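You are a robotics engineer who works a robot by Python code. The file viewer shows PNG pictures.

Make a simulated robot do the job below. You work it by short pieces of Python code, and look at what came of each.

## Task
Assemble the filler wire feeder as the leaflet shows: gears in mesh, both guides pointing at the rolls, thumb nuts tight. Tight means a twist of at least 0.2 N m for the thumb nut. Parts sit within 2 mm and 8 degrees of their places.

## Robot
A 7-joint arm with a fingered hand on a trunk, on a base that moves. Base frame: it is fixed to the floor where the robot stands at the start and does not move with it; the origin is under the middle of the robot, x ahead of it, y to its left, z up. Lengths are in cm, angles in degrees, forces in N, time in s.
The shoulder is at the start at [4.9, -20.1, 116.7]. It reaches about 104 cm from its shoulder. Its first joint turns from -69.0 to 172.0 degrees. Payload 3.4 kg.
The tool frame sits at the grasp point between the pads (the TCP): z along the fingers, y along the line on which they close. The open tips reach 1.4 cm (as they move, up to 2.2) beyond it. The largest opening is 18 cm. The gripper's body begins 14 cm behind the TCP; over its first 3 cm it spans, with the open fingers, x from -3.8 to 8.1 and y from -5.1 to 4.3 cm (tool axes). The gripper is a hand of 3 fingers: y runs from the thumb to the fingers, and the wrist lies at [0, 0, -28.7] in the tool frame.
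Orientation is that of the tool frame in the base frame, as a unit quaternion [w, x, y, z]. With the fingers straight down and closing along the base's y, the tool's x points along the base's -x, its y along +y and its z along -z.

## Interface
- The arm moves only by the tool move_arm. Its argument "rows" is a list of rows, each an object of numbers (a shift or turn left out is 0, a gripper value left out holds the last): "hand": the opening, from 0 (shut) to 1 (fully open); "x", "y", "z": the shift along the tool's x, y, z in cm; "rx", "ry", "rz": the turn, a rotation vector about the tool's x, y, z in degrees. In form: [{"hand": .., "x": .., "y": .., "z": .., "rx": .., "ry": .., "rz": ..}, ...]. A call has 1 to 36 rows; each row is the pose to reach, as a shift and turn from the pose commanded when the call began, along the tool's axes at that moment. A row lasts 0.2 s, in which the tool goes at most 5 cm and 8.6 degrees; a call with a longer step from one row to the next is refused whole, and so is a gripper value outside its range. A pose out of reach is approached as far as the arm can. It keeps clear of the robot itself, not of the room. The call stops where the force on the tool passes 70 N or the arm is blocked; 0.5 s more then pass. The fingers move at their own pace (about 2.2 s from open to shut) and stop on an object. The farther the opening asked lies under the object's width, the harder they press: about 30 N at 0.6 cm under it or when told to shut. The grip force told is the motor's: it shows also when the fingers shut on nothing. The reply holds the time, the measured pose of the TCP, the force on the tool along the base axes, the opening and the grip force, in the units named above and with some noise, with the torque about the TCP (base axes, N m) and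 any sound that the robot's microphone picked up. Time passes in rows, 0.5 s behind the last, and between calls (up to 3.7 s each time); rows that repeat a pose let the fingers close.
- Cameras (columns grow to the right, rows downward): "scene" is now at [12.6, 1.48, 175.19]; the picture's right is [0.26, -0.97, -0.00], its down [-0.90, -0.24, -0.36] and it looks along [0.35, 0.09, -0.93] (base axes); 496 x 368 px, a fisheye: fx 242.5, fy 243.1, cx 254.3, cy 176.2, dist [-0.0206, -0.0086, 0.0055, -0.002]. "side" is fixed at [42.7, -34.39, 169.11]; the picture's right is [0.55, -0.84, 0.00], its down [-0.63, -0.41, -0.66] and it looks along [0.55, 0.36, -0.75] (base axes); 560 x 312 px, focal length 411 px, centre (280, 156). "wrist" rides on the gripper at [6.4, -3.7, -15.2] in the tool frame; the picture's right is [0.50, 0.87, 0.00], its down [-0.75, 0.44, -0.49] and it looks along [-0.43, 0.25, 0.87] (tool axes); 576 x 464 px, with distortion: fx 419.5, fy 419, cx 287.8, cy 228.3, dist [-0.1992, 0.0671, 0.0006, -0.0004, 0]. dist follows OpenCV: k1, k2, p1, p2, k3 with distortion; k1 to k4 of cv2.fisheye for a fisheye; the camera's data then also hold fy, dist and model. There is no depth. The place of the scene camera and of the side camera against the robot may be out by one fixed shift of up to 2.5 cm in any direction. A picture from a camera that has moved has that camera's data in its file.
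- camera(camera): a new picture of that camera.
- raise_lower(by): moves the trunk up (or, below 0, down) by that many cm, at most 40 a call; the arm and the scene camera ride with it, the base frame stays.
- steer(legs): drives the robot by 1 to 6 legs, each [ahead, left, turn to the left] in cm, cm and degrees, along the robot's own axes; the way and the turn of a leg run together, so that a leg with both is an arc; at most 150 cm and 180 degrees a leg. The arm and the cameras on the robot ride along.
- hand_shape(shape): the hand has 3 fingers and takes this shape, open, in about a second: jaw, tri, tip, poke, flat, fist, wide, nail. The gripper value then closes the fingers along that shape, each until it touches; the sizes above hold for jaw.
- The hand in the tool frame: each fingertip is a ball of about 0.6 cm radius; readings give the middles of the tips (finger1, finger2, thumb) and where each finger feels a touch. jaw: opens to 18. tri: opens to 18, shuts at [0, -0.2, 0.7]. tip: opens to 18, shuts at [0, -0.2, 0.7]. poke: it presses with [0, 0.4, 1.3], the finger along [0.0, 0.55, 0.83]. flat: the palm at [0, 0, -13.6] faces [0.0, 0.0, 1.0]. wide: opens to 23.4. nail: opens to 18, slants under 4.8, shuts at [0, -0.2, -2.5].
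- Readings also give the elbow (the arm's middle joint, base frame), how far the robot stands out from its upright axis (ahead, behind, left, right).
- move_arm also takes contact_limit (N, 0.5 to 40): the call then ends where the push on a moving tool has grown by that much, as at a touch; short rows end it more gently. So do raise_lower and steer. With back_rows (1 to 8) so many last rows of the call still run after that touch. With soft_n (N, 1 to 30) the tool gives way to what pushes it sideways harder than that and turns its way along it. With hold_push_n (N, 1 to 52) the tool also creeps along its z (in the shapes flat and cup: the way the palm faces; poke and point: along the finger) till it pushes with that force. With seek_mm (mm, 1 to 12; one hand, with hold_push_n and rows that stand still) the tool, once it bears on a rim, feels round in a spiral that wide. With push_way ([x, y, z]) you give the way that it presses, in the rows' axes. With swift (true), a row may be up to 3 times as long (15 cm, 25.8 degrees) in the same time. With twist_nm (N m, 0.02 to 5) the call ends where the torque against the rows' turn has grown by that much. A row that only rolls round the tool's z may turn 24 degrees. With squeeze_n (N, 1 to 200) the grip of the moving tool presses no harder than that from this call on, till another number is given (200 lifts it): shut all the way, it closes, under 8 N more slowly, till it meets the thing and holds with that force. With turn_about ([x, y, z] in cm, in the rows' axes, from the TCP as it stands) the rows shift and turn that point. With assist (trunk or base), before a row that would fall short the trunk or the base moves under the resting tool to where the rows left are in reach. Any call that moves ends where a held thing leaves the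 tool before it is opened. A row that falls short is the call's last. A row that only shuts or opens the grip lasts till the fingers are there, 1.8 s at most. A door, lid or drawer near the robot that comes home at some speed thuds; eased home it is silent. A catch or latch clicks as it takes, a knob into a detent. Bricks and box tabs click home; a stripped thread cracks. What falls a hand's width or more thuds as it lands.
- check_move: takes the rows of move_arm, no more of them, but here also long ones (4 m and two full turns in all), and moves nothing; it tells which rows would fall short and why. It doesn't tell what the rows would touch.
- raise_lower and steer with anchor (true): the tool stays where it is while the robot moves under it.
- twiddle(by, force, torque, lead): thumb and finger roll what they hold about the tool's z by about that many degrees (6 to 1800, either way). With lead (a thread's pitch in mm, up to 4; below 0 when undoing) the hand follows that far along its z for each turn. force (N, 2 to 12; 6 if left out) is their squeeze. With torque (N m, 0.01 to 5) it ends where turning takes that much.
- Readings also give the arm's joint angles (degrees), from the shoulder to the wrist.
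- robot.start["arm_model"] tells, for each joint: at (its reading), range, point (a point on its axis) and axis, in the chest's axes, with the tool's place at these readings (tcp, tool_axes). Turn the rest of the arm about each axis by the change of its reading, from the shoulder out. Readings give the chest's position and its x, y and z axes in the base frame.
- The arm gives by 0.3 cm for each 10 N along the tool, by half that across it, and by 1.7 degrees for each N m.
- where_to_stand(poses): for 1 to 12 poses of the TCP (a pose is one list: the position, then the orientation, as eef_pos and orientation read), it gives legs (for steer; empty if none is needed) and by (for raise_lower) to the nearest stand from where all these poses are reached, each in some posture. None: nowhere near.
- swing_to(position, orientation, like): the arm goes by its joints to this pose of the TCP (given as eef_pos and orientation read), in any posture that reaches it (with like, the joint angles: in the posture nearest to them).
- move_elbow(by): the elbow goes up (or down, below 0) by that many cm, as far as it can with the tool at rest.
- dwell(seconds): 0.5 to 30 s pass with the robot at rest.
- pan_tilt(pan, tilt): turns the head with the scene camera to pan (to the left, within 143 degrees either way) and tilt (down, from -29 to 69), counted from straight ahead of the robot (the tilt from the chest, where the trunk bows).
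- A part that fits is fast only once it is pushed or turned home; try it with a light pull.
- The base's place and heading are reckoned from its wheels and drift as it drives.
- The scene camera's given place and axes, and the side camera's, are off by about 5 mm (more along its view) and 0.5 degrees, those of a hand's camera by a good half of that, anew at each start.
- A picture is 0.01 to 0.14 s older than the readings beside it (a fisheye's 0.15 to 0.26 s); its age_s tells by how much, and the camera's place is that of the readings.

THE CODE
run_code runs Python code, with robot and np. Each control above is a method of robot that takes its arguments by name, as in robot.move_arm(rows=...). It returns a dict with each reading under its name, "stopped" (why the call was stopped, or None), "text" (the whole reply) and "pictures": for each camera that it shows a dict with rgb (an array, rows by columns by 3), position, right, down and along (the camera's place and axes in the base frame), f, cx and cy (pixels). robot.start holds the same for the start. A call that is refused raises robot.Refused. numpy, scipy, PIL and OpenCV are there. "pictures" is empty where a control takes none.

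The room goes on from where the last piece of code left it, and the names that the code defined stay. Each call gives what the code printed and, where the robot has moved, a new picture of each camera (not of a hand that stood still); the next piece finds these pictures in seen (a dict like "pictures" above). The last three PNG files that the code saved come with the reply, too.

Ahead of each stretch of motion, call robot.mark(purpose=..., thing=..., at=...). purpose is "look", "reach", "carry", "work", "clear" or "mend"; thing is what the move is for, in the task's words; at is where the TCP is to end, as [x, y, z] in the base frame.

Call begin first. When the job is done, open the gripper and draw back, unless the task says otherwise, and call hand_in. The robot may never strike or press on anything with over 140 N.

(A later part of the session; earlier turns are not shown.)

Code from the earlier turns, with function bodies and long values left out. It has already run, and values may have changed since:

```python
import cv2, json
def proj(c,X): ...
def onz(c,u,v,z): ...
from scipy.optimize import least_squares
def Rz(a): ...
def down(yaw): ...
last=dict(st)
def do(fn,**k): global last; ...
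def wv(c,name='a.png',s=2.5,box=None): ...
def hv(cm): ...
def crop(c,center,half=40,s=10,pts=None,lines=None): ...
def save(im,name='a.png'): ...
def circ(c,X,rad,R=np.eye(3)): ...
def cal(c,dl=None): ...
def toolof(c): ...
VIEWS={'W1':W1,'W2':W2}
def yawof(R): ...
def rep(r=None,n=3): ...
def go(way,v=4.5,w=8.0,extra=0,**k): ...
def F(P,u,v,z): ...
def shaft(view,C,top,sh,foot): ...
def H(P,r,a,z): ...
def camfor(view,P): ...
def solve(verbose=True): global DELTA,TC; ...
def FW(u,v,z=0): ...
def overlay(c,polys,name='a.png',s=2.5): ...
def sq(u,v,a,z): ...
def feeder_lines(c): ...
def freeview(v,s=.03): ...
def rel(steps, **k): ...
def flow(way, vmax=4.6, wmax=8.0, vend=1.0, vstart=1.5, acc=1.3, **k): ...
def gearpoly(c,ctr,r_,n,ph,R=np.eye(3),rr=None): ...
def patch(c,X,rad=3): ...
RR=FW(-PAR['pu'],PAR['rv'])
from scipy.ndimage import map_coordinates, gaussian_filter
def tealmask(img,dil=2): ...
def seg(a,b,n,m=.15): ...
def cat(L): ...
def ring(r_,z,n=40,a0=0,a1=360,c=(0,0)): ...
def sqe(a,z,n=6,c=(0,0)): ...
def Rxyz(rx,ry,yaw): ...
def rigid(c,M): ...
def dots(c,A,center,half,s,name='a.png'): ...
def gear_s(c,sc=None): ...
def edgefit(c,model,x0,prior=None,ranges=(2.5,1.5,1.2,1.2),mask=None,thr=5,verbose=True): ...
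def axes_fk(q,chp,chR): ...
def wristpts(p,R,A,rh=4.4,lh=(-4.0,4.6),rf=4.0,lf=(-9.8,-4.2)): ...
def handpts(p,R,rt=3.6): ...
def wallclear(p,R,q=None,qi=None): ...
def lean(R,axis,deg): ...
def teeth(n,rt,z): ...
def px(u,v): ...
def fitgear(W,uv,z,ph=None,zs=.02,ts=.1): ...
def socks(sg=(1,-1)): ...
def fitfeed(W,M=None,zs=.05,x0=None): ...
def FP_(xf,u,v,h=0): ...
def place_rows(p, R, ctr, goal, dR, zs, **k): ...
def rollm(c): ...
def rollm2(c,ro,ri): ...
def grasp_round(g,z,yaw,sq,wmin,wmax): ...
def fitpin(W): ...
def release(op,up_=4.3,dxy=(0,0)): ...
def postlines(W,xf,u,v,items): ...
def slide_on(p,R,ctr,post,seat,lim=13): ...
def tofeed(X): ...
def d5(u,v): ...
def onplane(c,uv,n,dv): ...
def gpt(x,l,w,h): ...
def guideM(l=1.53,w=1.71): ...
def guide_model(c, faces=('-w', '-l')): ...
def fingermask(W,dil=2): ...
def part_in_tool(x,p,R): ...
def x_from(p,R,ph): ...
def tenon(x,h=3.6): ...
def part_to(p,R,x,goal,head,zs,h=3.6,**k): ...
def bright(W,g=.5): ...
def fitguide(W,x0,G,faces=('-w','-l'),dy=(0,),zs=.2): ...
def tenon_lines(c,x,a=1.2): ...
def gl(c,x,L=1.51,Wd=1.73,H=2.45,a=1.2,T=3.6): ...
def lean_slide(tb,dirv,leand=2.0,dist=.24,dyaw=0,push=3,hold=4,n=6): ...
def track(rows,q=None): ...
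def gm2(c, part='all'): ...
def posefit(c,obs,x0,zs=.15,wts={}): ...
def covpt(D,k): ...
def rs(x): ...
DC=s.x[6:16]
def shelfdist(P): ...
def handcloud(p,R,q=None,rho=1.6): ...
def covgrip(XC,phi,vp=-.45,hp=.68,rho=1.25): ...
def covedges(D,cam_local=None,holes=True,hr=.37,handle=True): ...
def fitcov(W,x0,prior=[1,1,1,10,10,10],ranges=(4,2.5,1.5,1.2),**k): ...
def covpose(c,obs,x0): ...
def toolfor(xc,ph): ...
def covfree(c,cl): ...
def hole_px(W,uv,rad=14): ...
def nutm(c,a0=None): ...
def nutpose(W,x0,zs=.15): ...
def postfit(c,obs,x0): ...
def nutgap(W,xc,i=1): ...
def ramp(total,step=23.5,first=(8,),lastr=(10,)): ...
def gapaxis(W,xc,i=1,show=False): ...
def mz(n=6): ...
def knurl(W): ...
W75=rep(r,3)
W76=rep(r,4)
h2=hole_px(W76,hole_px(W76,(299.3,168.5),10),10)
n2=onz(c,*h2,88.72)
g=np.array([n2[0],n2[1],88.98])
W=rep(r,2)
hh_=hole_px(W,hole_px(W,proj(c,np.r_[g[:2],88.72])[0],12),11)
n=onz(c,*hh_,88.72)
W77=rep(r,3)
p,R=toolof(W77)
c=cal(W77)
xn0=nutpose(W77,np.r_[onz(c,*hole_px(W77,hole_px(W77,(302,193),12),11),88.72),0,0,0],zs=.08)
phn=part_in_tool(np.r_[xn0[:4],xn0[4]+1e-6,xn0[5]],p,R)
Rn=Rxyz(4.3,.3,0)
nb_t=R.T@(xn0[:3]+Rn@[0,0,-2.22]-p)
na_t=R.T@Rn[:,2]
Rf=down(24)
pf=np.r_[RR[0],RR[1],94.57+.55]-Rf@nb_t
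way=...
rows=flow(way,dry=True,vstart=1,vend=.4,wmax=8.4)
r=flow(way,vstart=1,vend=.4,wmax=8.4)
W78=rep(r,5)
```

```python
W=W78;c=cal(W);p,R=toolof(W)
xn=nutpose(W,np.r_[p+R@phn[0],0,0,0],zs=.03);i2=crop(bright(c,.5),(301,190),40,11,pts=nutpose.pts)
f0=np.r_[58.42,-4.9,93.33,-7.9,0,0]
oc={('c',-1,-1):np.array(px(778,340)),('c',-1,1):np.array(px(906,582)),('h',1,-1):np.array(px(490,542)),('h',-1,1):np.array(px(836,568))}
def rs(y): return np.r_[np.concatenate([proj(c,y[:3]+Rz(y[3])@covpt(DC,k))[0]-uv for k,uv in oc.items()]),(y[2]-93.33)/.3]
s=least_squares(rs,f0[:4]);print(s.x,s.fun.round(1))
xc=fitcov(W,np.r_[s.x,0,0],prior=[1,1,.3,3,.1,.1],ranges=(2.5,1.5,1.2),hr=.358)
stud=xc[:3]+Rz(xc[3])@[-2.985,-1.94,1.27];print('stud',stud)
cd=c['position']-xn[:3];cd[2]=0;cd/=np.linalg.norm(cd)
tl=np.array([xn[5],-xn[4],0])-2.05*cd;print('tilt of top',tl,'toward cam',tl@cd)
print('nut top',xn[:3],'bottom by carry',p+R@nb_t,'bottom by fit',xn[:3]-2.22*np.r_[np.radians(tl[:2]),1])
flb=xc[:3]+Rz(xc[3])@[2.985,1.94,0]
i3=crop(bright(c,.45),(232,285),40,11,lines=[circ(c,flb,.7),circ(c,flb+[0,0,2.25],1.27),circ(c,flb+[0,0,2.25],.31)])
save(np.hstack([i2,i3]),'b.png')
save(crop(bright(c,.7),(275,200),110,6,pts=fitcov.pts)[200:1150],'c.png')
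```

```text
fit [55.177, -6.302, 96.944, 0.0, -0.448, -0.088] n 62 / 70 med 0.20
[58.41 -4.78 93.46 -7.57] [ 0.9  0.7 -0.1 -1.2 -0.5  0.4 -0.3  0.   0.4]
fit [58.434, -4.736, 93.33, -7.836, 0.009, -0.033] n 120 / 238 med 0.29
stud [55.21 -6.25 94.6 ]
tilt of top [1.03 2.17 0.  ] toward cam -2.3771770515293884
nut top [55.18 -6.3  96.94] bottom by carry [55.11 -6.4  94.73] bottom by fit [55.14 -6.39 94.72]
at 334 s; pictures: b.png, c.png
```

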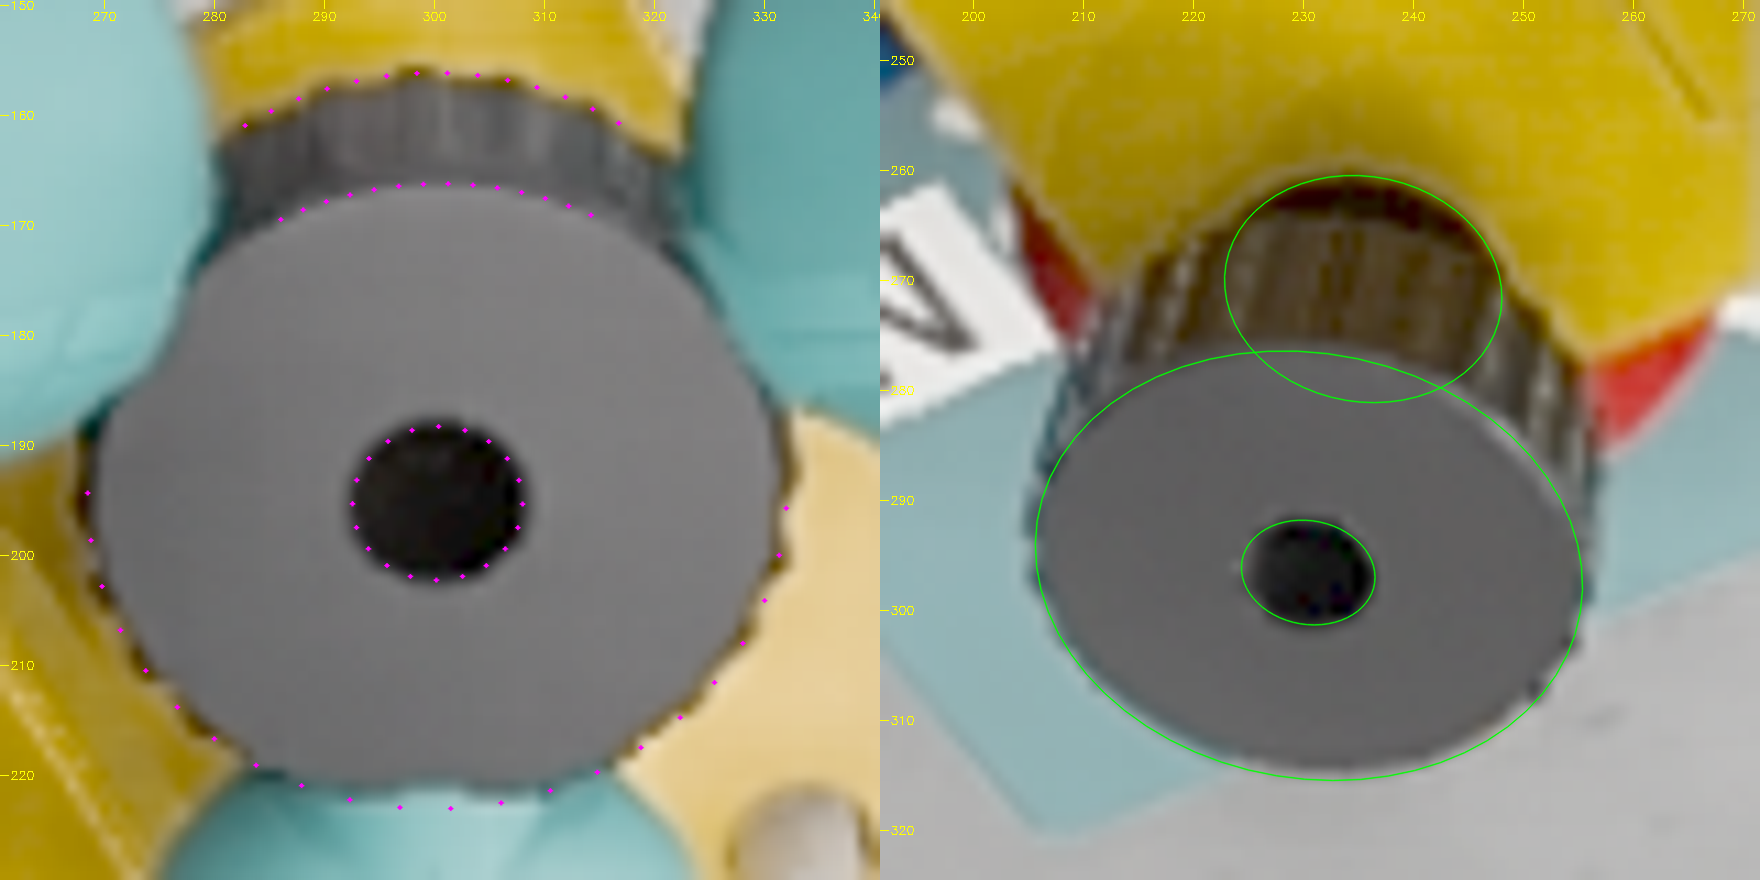

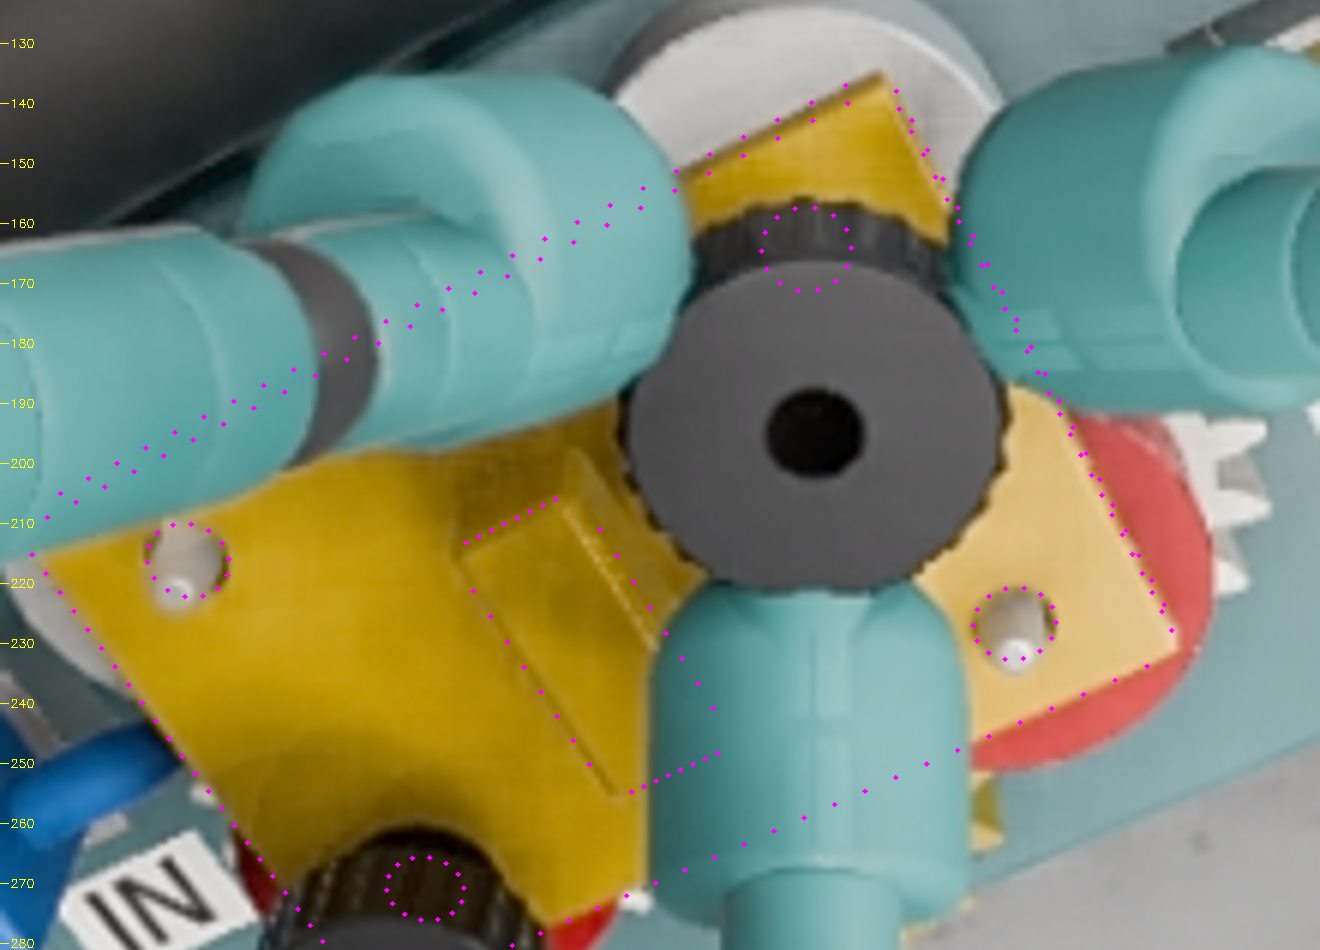

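```python
dd=np.array([.07,.13,0])
r=rel([(dd[0],dd[1],-.05,0,None,.1),(dd[0],dd[1],-1.3,0,None,.15)],contact_limit=3.5)
W79=rep(r,4);VIEWS['W79']=W79;c=cal(W79);p,R=toolof(W79)
xn=nutpose(W79,np.r_[p+R@phn[0],0,0,0],zs=.03)
xc=fitcov(W79,xc,prior=[1,1,.1,3,.1,.1],ranges=(4,2.5,1.5,1.2),hr=.358)
stud=xc[:3]+Rz(xc[3])@[-2.985,-1.94,1.27];print('stud',stud,'nut top -2.22 - stud top',xn[:3]+[0,0,-2.22]-stud)
```

```text
stop stopped in row 11: the force on the tool changed by as much as was asked; the commanded pose now lies on the row's line, as far along as the tool got | t 337.1 | tcp [55.21 -6.24 96.19] yaw 24.32 tilt [0.33 0.15] | F [0.1, -0.1, 2.5] M [-0.01, 0.07, 0.01] | open 2.26 grip 8.5 [[1.39, 0.81, 0.68], [-1.38, 0.84, 0.6], [0.07, -1.55, 0.71]]
    ['touch: [[1.08, 0.59, 0.74], [-1.09, 0.62, 0.57], [-0.01, -1.33, 0.71]]', "joints allow a turn about the tool's z of: [330.0, 0.0]", "stopped in row 11: the force on the tool changed by as much as was asked; the commanded pose now lies on the row's line, as far along as the tool got"]
fit [55.3, -6.16, 96.016, 0.0, -0.078, 1.355] n 63 / 70 med 0.18
fit [58.466, -4.681, 93.411, -8.119, 0.013, -0.051] n 127 / 238 med 0.27
stud [55.24 -6.18 94.68] nut top -2.22 - stud top [ 0.06  0.02 -0.88]
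at 337 s; pictures: scene, wrist, side
```

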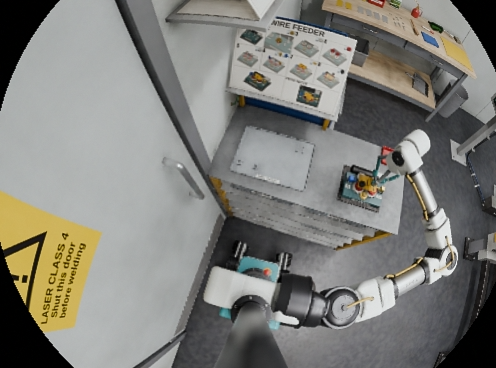

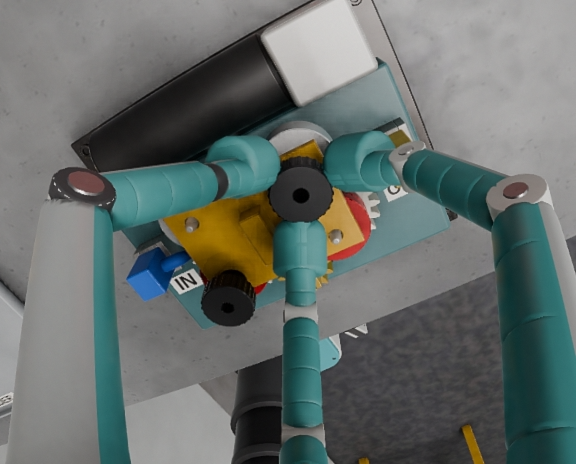

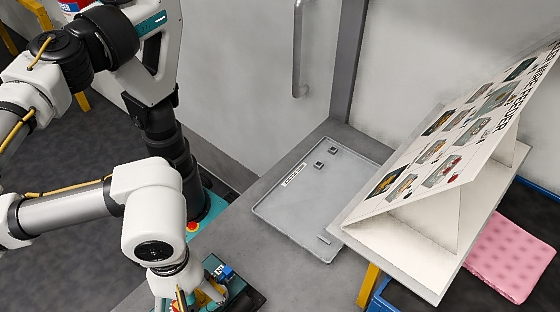

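```python
robot.mark(purpose='work',thing='second thumb nut',at=[55.2,-6.3,95.9])
ax=R.T@(stud-p);print(ax)
rows=[dict(rz=0.0)]+[dict(rz=a) for a in ramp(318,first=(8,14))]
r=do('move_arm',rows=rows,hold_push_n=3,turn_about=[float(ax[0]),float(ax[1]),0.0],twist_nm=0.15)
W80=rep(r,4);VIEWS['W80']=W80
g_,xc=gapaxis(W80,np.r_[58.45,-4.7,93.35,-8,0,0],-1)
save(crop(bright(cal(W80),.7),(290,200),110,6,pts=fitcov.pts)[200:1150],'c.png')
```

```text
[-0.04  0.04  1.51]
stop None | t 341.3 | tcp [55.14 -6.35 96.02] yaw 65.80 tilt [ 0.37 -0.  ] | F [-1.4, -2.1, 2.9] M [-0.04, 0.0, 0.01] | open 2.18 grip 10.3 [[1.52, 0.83, 0.69], [-1.38, 0.86, 0.6], [0.07, -1.55, 0.71]]
    ['touch: [[1.03, 0.79, 0.72], [-1.11, 0.59, 0.66], [-0.06, -1.23, 0.63]]', "joints allow a turn about the tool's z of: [10.0, -320.0]"]
fit [58.367, -4.725, 93.2, -8.219, 0.178, 0.063] n 76 / 162 med 0.19
gap 0.40 res [-0.7  0. ] tcp - stud [ 0.   -0.13  2.82]
at 341 s; pictures: scene, wrist, side, c.png
```

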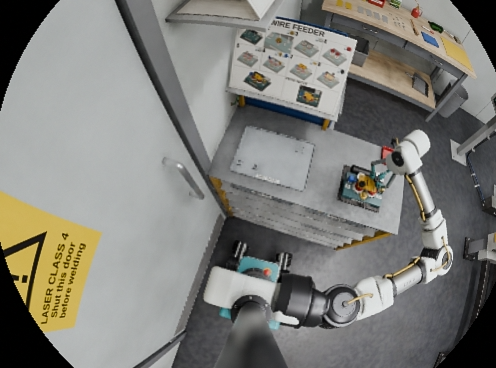

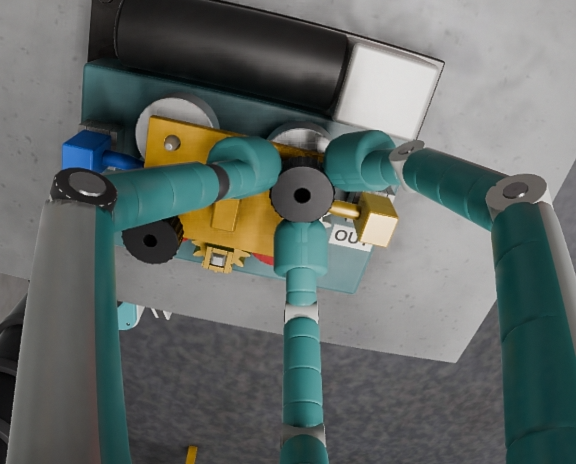

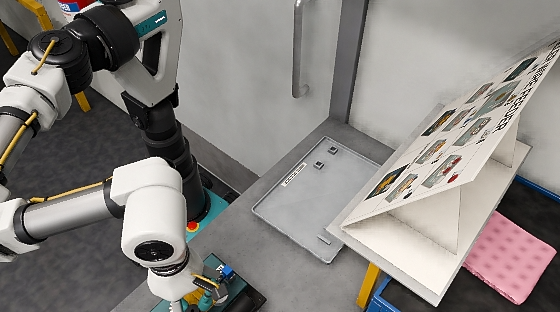

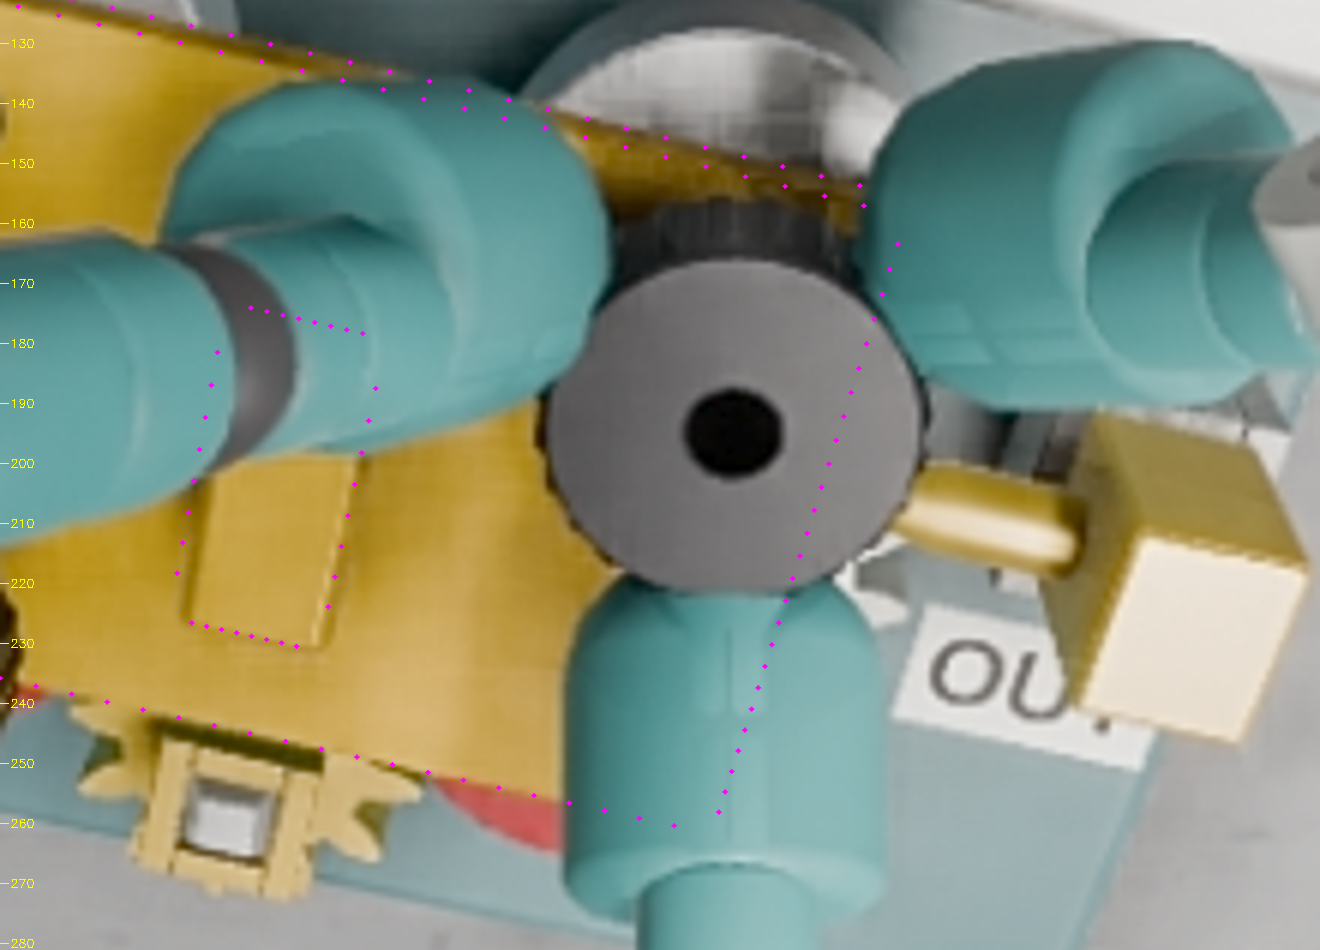

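```python
def backswing(a,sq=9):
    rows=[dict(hand=hv(3.05))]+[dict(rz=b) for b in ramp(-a,first=(14,))]+[dict(rz=-float(a),hand=0.0)]
    r=do('move_arm',rows=rows,squeeze_n=sq);rep(r,1);assert r['stopped'] is None and 1.8<r['opening']<2.7;return r
for k in range(5):
    backswing(318)
    dz=.07 if last['eef_pos'][2]>95.9 else 0.0
    rows=[dict(rz=a) for a in ramp(318)]
    if dz: rows=[dict(z=dz)]+[dict(r_,z=dz) for r_ in rows]
    r=do('move_arm',rows=rows,twist_nm=0.11);W=rep(r,3)
    g_,xc=gapaxis(W,np.r_[58.38,-4.72,93.25,-8.1,0,0],-1) if abs(yawof(toolof(W)[1])-66)<25 else (None,xc)
    if r['stopped'] or r['moment'][2]>.1: break
VIEWS['W81']=W;print(k,r['joint angles'],r['elbow'])
save(crop(bright(cal(W),.6),(290,200),110,6)[200:1150],'c.png')
```

```text
stop None | t 346.6 | tcp [55.31 -6.23 95.98] yaw 23.98 tilt [0.65 0.42] | F [-0.1, 0.8, 0.4] M [0.0, 0.03, -0.03] | open 2.51 grip 6.5 [[1.51, 0.88, 0.73], [-1.48, 0.82, 0.62], [0.0, -1.71, 0.49]]
    ['touch: [[1.26, 0.58, 0.65], [-1.12, 0.65, 0.57], [-0.06, -1.35, 0.56]]', "joints allow a turn about the tool's z of: [330.0, 0.0]"]
stop None | t 350.2 | tcp [55.25 -6.29 95.92] yaw 66.23 tilt [0.45 0.16] | F [-2.5, 1.3, 0.9] M [0.0, 0.03, 0.05] | open 2.41 grip 7.5 [[1.51, 0.88, 0.73], [-1.47, 0.94, 0.74], [-0.01, -1.6, 0.66]]
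    ['touch: [[1.17, 0.71, 0.7], [-1.08, 0.74, 0.66], [-0.12, -1.25, 0.59]]', "joints allow a turn about the tool's z of: [10.0, -320.0]"]
fit [58.424, -4.664, 93.36, -8.021, 0.114, 0.028] n 79 / 162 med 0.19
gap 0.29 res [ 0.5 -0. ] tcp - stud [ 0.06 -0.12  2.57]
stop None | t 355.5 | tcp [55.32 -6.24 95.92] yaw 24.06 tilt [0.55 0.3 ] | F [0.5, -2.1, 0.7] M [-0.03, -0.02, 0.0] | open 2.16 grip 6.4 [[1.64, 0.95, 0.67], [-1.4, 0.77, 0.78], [-0.04, -1.69, 0.64]]
    ['touch: [[1.17, 0.69, 0.66], [-0.99, 0.63, 0.7], [-0.02, -1.31, 0.68]]', "joints allow a turn about the tool's z of: [330.0, 0.0]"]
stop None | t 359.3 | tcp [55.21 -6.19 95.97] yaw 66.04 tilt [0.42 0.09] | F [0.2, 3.5, 0.1] M [0.03, 0.02, 0.02] | open 2.06 grip 9.1 [[1.49, 0.85, 0.71], [-1.4, 0.77, 0.78], [-0.02, -1.52, 0.72]]
    ['touch: [[1.1, 0.71, 0.72], [-1.14, 0.58, 0.72], [0.04, -1.19, 0.69]]', "joints allow a turn about the tool's z of: [10.0, -320.0]"]
fit [58.406, -4.584, 93.311, -8.246, 0.176, 0.068] n 79 / 162 med 0.18
gap 0.23 res [-0.5  0. ] tcp - stud [ 0.04 -0.11  2.66]
stop None | t 364.7 | tcp [55.4  -6.25 95.86] yaw 24.18 tilt [0.13 0.17] | F [0.0, -0.1, 0.5] M [0.0, 0.02, -0.02] | open 2.16 grip 6.1 [[1.66, 1.04, 0.75], [-1.4, 0.77, 0.78], [-0.02, -1.66, 0.63]]
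    ['touch: [[1.38, 0.69, 0.71], [-1.02, 0.65, 0.74], [0.1, -1.3, 0.61]]', "joints allow a turn about the tool's z of: [330.0, 0.0]"]
stop None | t 368.5 | tcp [55.21 -6.33 95.93] yaw 65.97 tilt [0.36 0.17] | F [-2.7, 0.1, -0.5] M [0.0, 0.03, 0.05] | open 2.16 grip 6.2 [[1.54, 0.82, 0.69], [-1.4, 0.77, 0.78], [-0.05, -1.59, 0.69]]
    ['touch: [[1.12, 0.66, 0.66], [-0.98, 0.71, 0.75], [-0.07, -1.22, 0.68]]', "joints allow a turn about the tool's z of: [10.0, -320.0]"]
fit [58.38, -4.75, 93.336, -8.201, 0.196, 0.084] n 80 / 162 med 0.19
gap 0.12 res [-0.6  0. ] tcp - stud [ 0.06 -0.09  2.59]
stop None | t 373.8 | tcp [55.27 -6.31 95.68] yaw 24.18 tilt [0.55 0.22] | F [-0.2, -1.0, 0.5] M [-0.03, 0.0, 0.0] | open 2.1 grip 6.0 [[1.54, 0.86, 0.68], [-1.4, 0.77, 0.78], [-0.05, -1.59, 0.69]]
    ['touch: [[1.2, 0.72, 0.86], [-1.01, 0.64, 0.66], [0.0, -1.24, 0.67]]', "joints allow a turn about the tool's z of: [330.0, 0.0]"]
stop stopped in row 13: the torque grew by the amount asked; the commanded pose is now the measured one | t 377.2 | tcp [55.36 -6.55 95.7 ] yaw 115.10 tilt [ 0.35 -0.12] | F [0.6, -2.7, 0.6] M [-0.05, 0.03, 0.15] | open 2.1 grip 8.9 [[1.3, 0.5, 0.75], [-1.27, 1.25, 0.68], [-0.05, -1.59, 0.69]]
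    ['touch: [[0.9, 0.39, 0.69], [-1.12, 1.06, 0.72], [-0.11, -1.2, 0.74]]', "joints allow a turn about the tool's z of: [60.0, -270.0]", 'stopped in row 13: the torque grew by the amount asked; the commanded pose is now the measured one']
3 [75.2, 66.1, -59.3, 113.1, 88.2, -105.0, 105.8] [40.77, 26.24, 115.55]
at 377 s; pictures: scene, wrist, side, c.png
```

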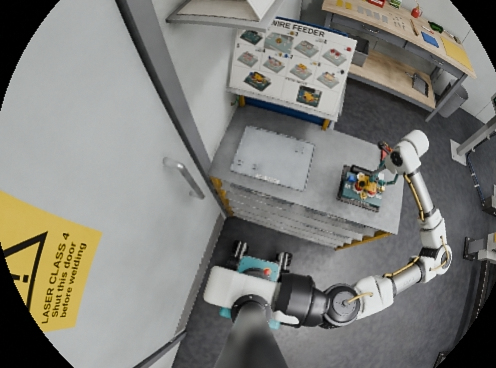

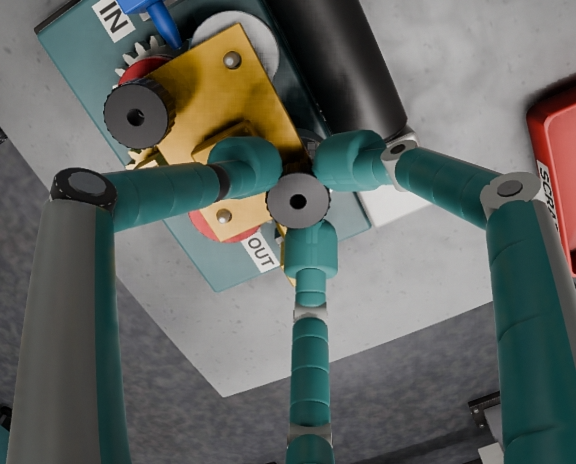

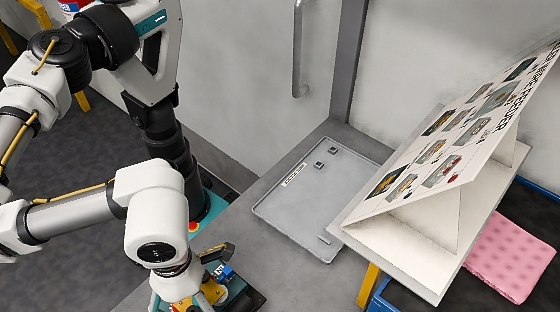

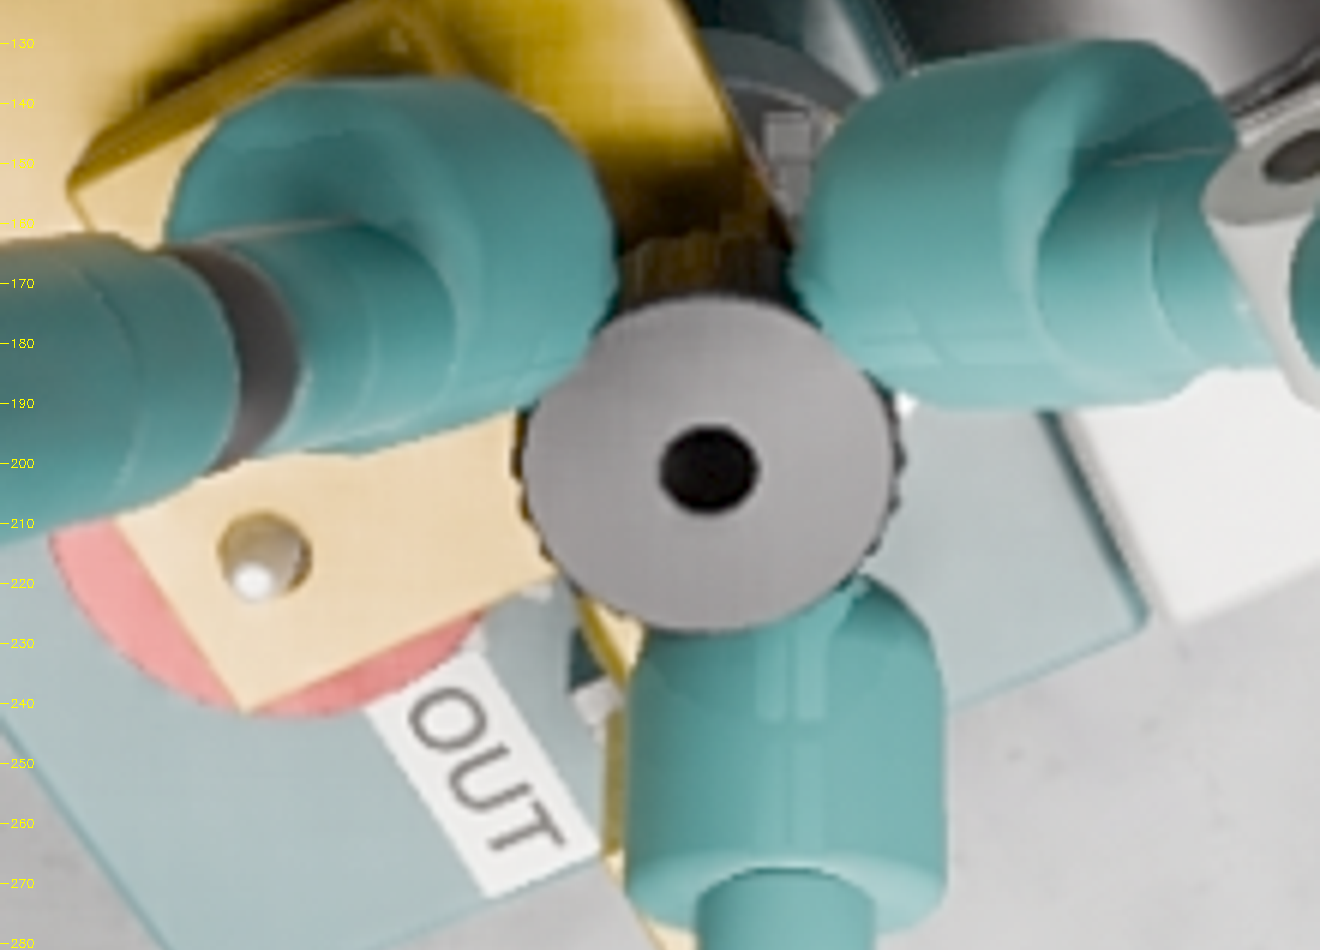

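```python
W=W81=VIEWS['W81'];c=cal(W);p,R=toolof(W)
g_,xc=gapaxis(W,np.r_[58.42,-4.72,93.3,-8.1,0,0],-1)
n=onz(c,*hole_px(W,hole_px(W,(298,201),12),11),xc[2]+2.25);print('nut-tcp',n-p)
d=R.T@np.r_[(n-p)[:2],xc[2]+2.56-p[2]];print(d);assert np.linalg.norm(d)<.6
sh=dict(x=float(d[0]),y=float(d[1]),z=float(d[2]))
rows=[dict(hand=hv(3.05)),dict(sh,rz=-6.0),dict(sh,rz=-24.0),dict(sh,rz=-44.0),dict(sh,rz=-55.0),dict(sh,rz=-55.0,hand=0.0),dict(sh,rz=-55.0,hand=0.0),dict(sh,rz=-55.0,hand=0.0)]
r=do('move_arm',rows=rows,squeeze_n=32);Wa=rep(r,3)
assert 1.8<r['opening']<2.6
r=do('move_arm',rows=[dict(rz=float(a)) for a in np.arange(3,49,3)],twist_nm=0.36);Wb=rep(r,3)
save(np.vstack([knurl(Wa),knurl(Wb)]),'b.png')
```

```text
fit [58.316, -4.702, 93.299, -8.328, -0.033, -0.042] n 102 / 162 med 0.27
gap -0.07 res [ 0.3 -0. ] tcp - stud [ 0.28 -0.36  2.41]
nut-tcp [-0.23  0.33 -0.16]
[-0.4   0.06 -0.16]
stop None | t 380.4 | tcp [54.94 -5.96 95.84] yaw 170.02 tilt [ 0.27 -0.21] | F [1.4, 2.8, -0.3] M [-0.06, 0.0, -0.04] | open 2.03 grip 30.2 [[1.54, 0.93, 0.68], [-1.38, 0.78, 0.73], [-0.04, -1.23, 0.59]]
    ['mean force: [0.21, 0.64, 0.53]', 'touch: [[1.33, 0.77, 0.63], [-1.14, 0.53, 0.77], [-0.01, -1.05, 0.64]]', "joints allow a turn about the tool's z of: [120.0, -220.0]"]
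stop None | t 384.9 | tcp [55.97 -6.93 96.19] yaw 122.42 tilt [ 0.85 -0.96] | F [18.8, -18.9, 3.2] M [-0.16, -0.15, -0.05] | open 1.44 grip 30.2 [[0.62, 0.08, 0.41], [-0.51, -1.1, -0.01], [-0.05, -0.62, 0.42]]
    ['touch: [[0.34, 0.29, 1.09], -, -]', "joints allow a turn about the tool's z of: [70.0, -270.0]"]
at 385 s; pictures: scene, wrist, side, b.png
```

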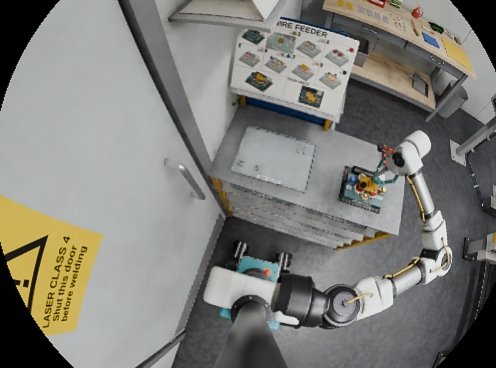

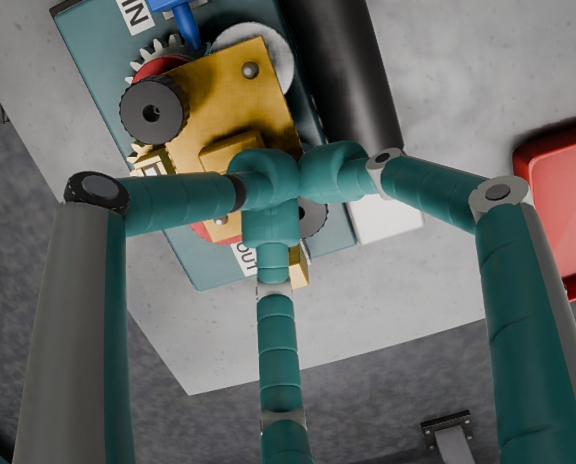

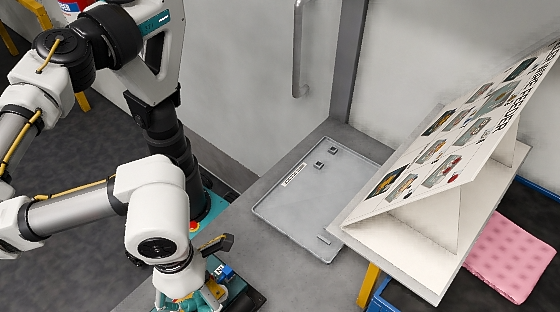

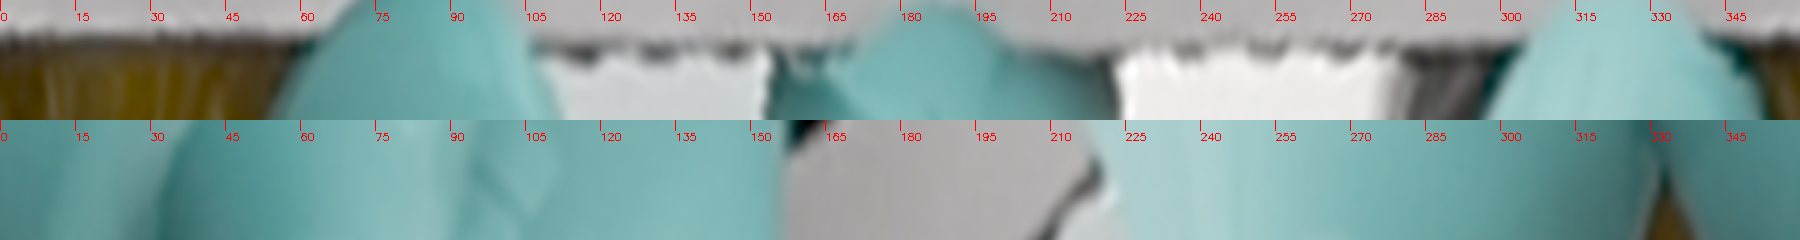

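```python
robot.mark(purpose='mend',thing='second thumb nut',at=[55.1,-6.2,97.3])
rows=[dict(hand=hv(3.8),z=-.3),dict(z=-.7),dict(z=-1.4)]
r=do('move_arm',rows=rows,squeeze_n=9);W82=rep(r,4);VIEWS['W82']=W82
g_,xc=gapaxis(W82,np.r_[58.35,-4.7,93.3,-8.2,0,0],-1)
wv(W82,'d.png')
```

```text
stop None | t 386.0 | tcp [55.1  -6.   97.34] yaw 122.12 tilt [0.19 0.03] | F [-0.1, 0.7, 0.1] M [0.0, 0.06, -0.01] | open 3.89 grip 0.0 [[2.33, 1.28, 0.77], [-2.2, 1.27, 0.65], [-0.01, -2.6, 0.65]]
    ["joints allow a turn about the tool's z of: [70.0, -270.0]"]
fit [58.347, -4.771, 93.363, -8.426, 0.032, -0.034] n 85 / 136 med 0.21
gap -0.06 res [ 1.  -0.1] tcp - stud [-0.01  0.25  3.98]
at 386 s; pictures: scene, wrist, side, d.png
```

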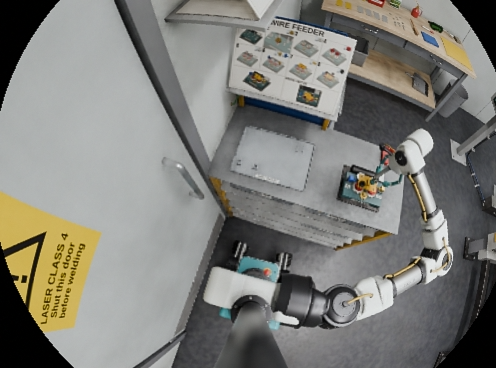

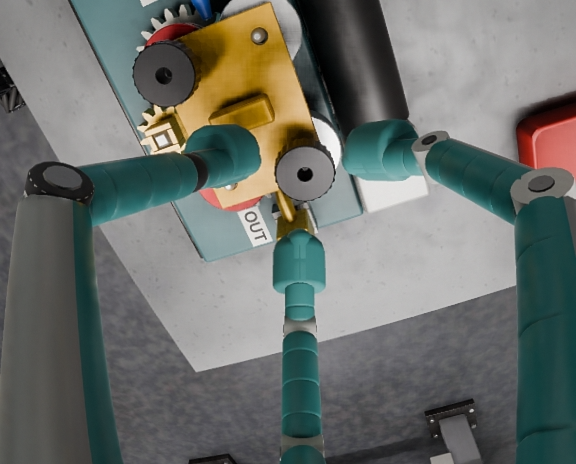

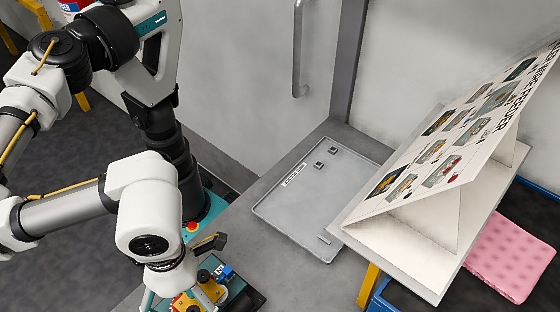

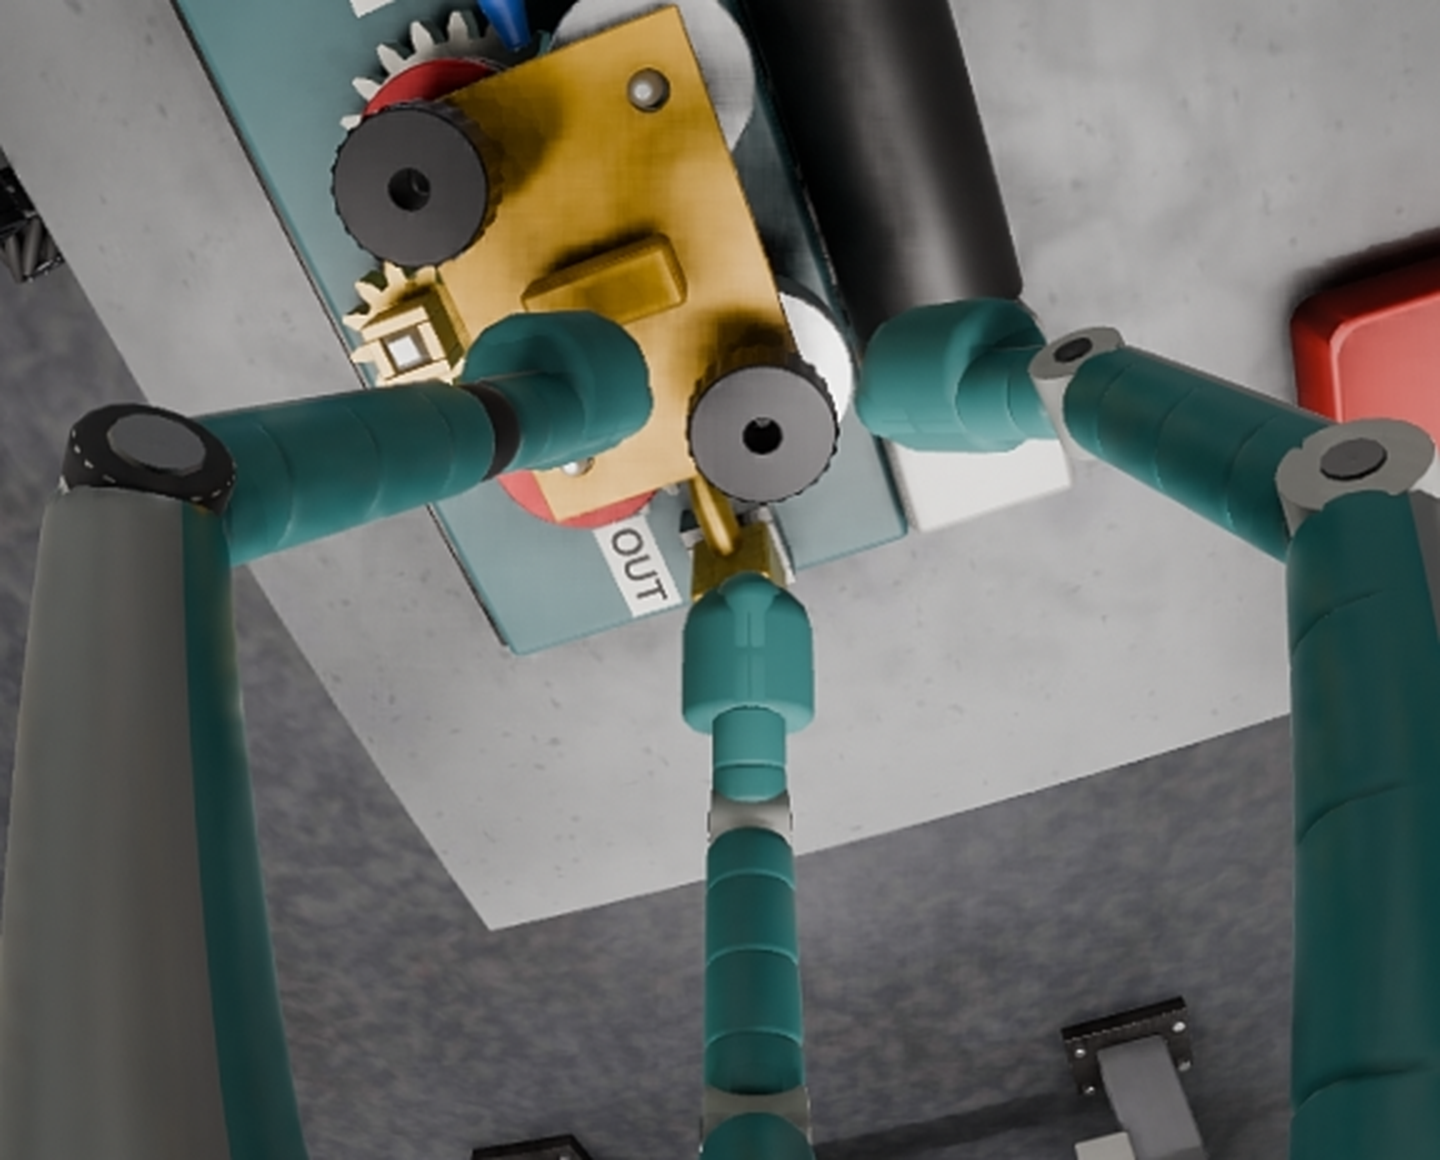

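```python
c=cal(W82);p,R=toolof(W82)
def nutc(W,z,guess):
    c=cal(W);h_=hole_px(W,hole_px(W,proj(c,np.r_[guess[:2],z])[0],12),11);return onz(c,*h_,z)
zc=xc[2];n=nutc(W82,zc+2.22,[55.1,-6.25]);print(n)
r=go([((n[0],n[1],zc+3.3),down(160),hv(3.3),1),((n[0],n[1],zc+2.4),down(165),hv(3.3),.3)],w=8.4)
W=rep(r,3);p,R=toolof(W);g_,xc=gapaxis(W,xc,-1)
n=nutc(W,xc[2]+2.22,n);print('nut-tcp',n-p,'tool',R.T@(n-p))
def knurl2(W,o):
    c=cal(W);a=np.radians(np.arange(0,360,.5));g=bright(W,.5)['rgb'].astype(float);out=[]
    for r_ in np.arange(1.12,1.5,.008):
        uv=proj(c,o+np.stack([r_*np.cos(a),r_*np.sin(a),np.full(len(a),-.06)],1))
        out.append(np.stack([map_coordinates(g[...,k],[uv[:,1],uv[:,0]],order=3) for k in range(3)],-1))
    im=np.clip(np.array(out),0,255).astype(np.uint8);im=cv2.resize(im,None,fx=2.5,fy=2.5,interpolation=cv2.INTER_CUBIC)
    for d in range(0,360,15): cv2.line(im,(d*5,0),(d*5,10),(255,0,0),1);cv2.putText(im,str(d),(d*5,20),0,.35,(255,0,0),1)
    return im
Wd=W
save(np.vstack([knurl2(Wa,nutc(Wa,95.55,n)),knurl2(W,n)]),'b.png');wv(W,'d.png',2)
```

```text
[55.16 -6.23 95.58]
stop None | t 388.1 | tcp [55.26 -6.16 95.74] yaw 164.97 tilt [ 0.21 -0.06] | F [0.0, -0.4, -0.4] M [0.01, 0.0, 0.02] | open 3.2 grip 0.0 [[1.91, 1.1, 0.73], [-1.87, 1.02, 0.66], [-0.01, -2.24, 0.74]]
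    ["joints allow a turn about the tool's z of: [110.0, -220.0]"]
fit [58.304, -4.755, 93.343, -7.847, 0.284, -0.056] n 76 / 136 med 0.28
gap -0.14 res [ 0.6 -0. ] tcp - stud [0.18 0.1  2.39]
nut-tcp [-0.12 -0.06 -0.17] tool [-0.1   0.08  0.17]
at 388 s; pictures: scene, wrist, side, b.png, d.png
```

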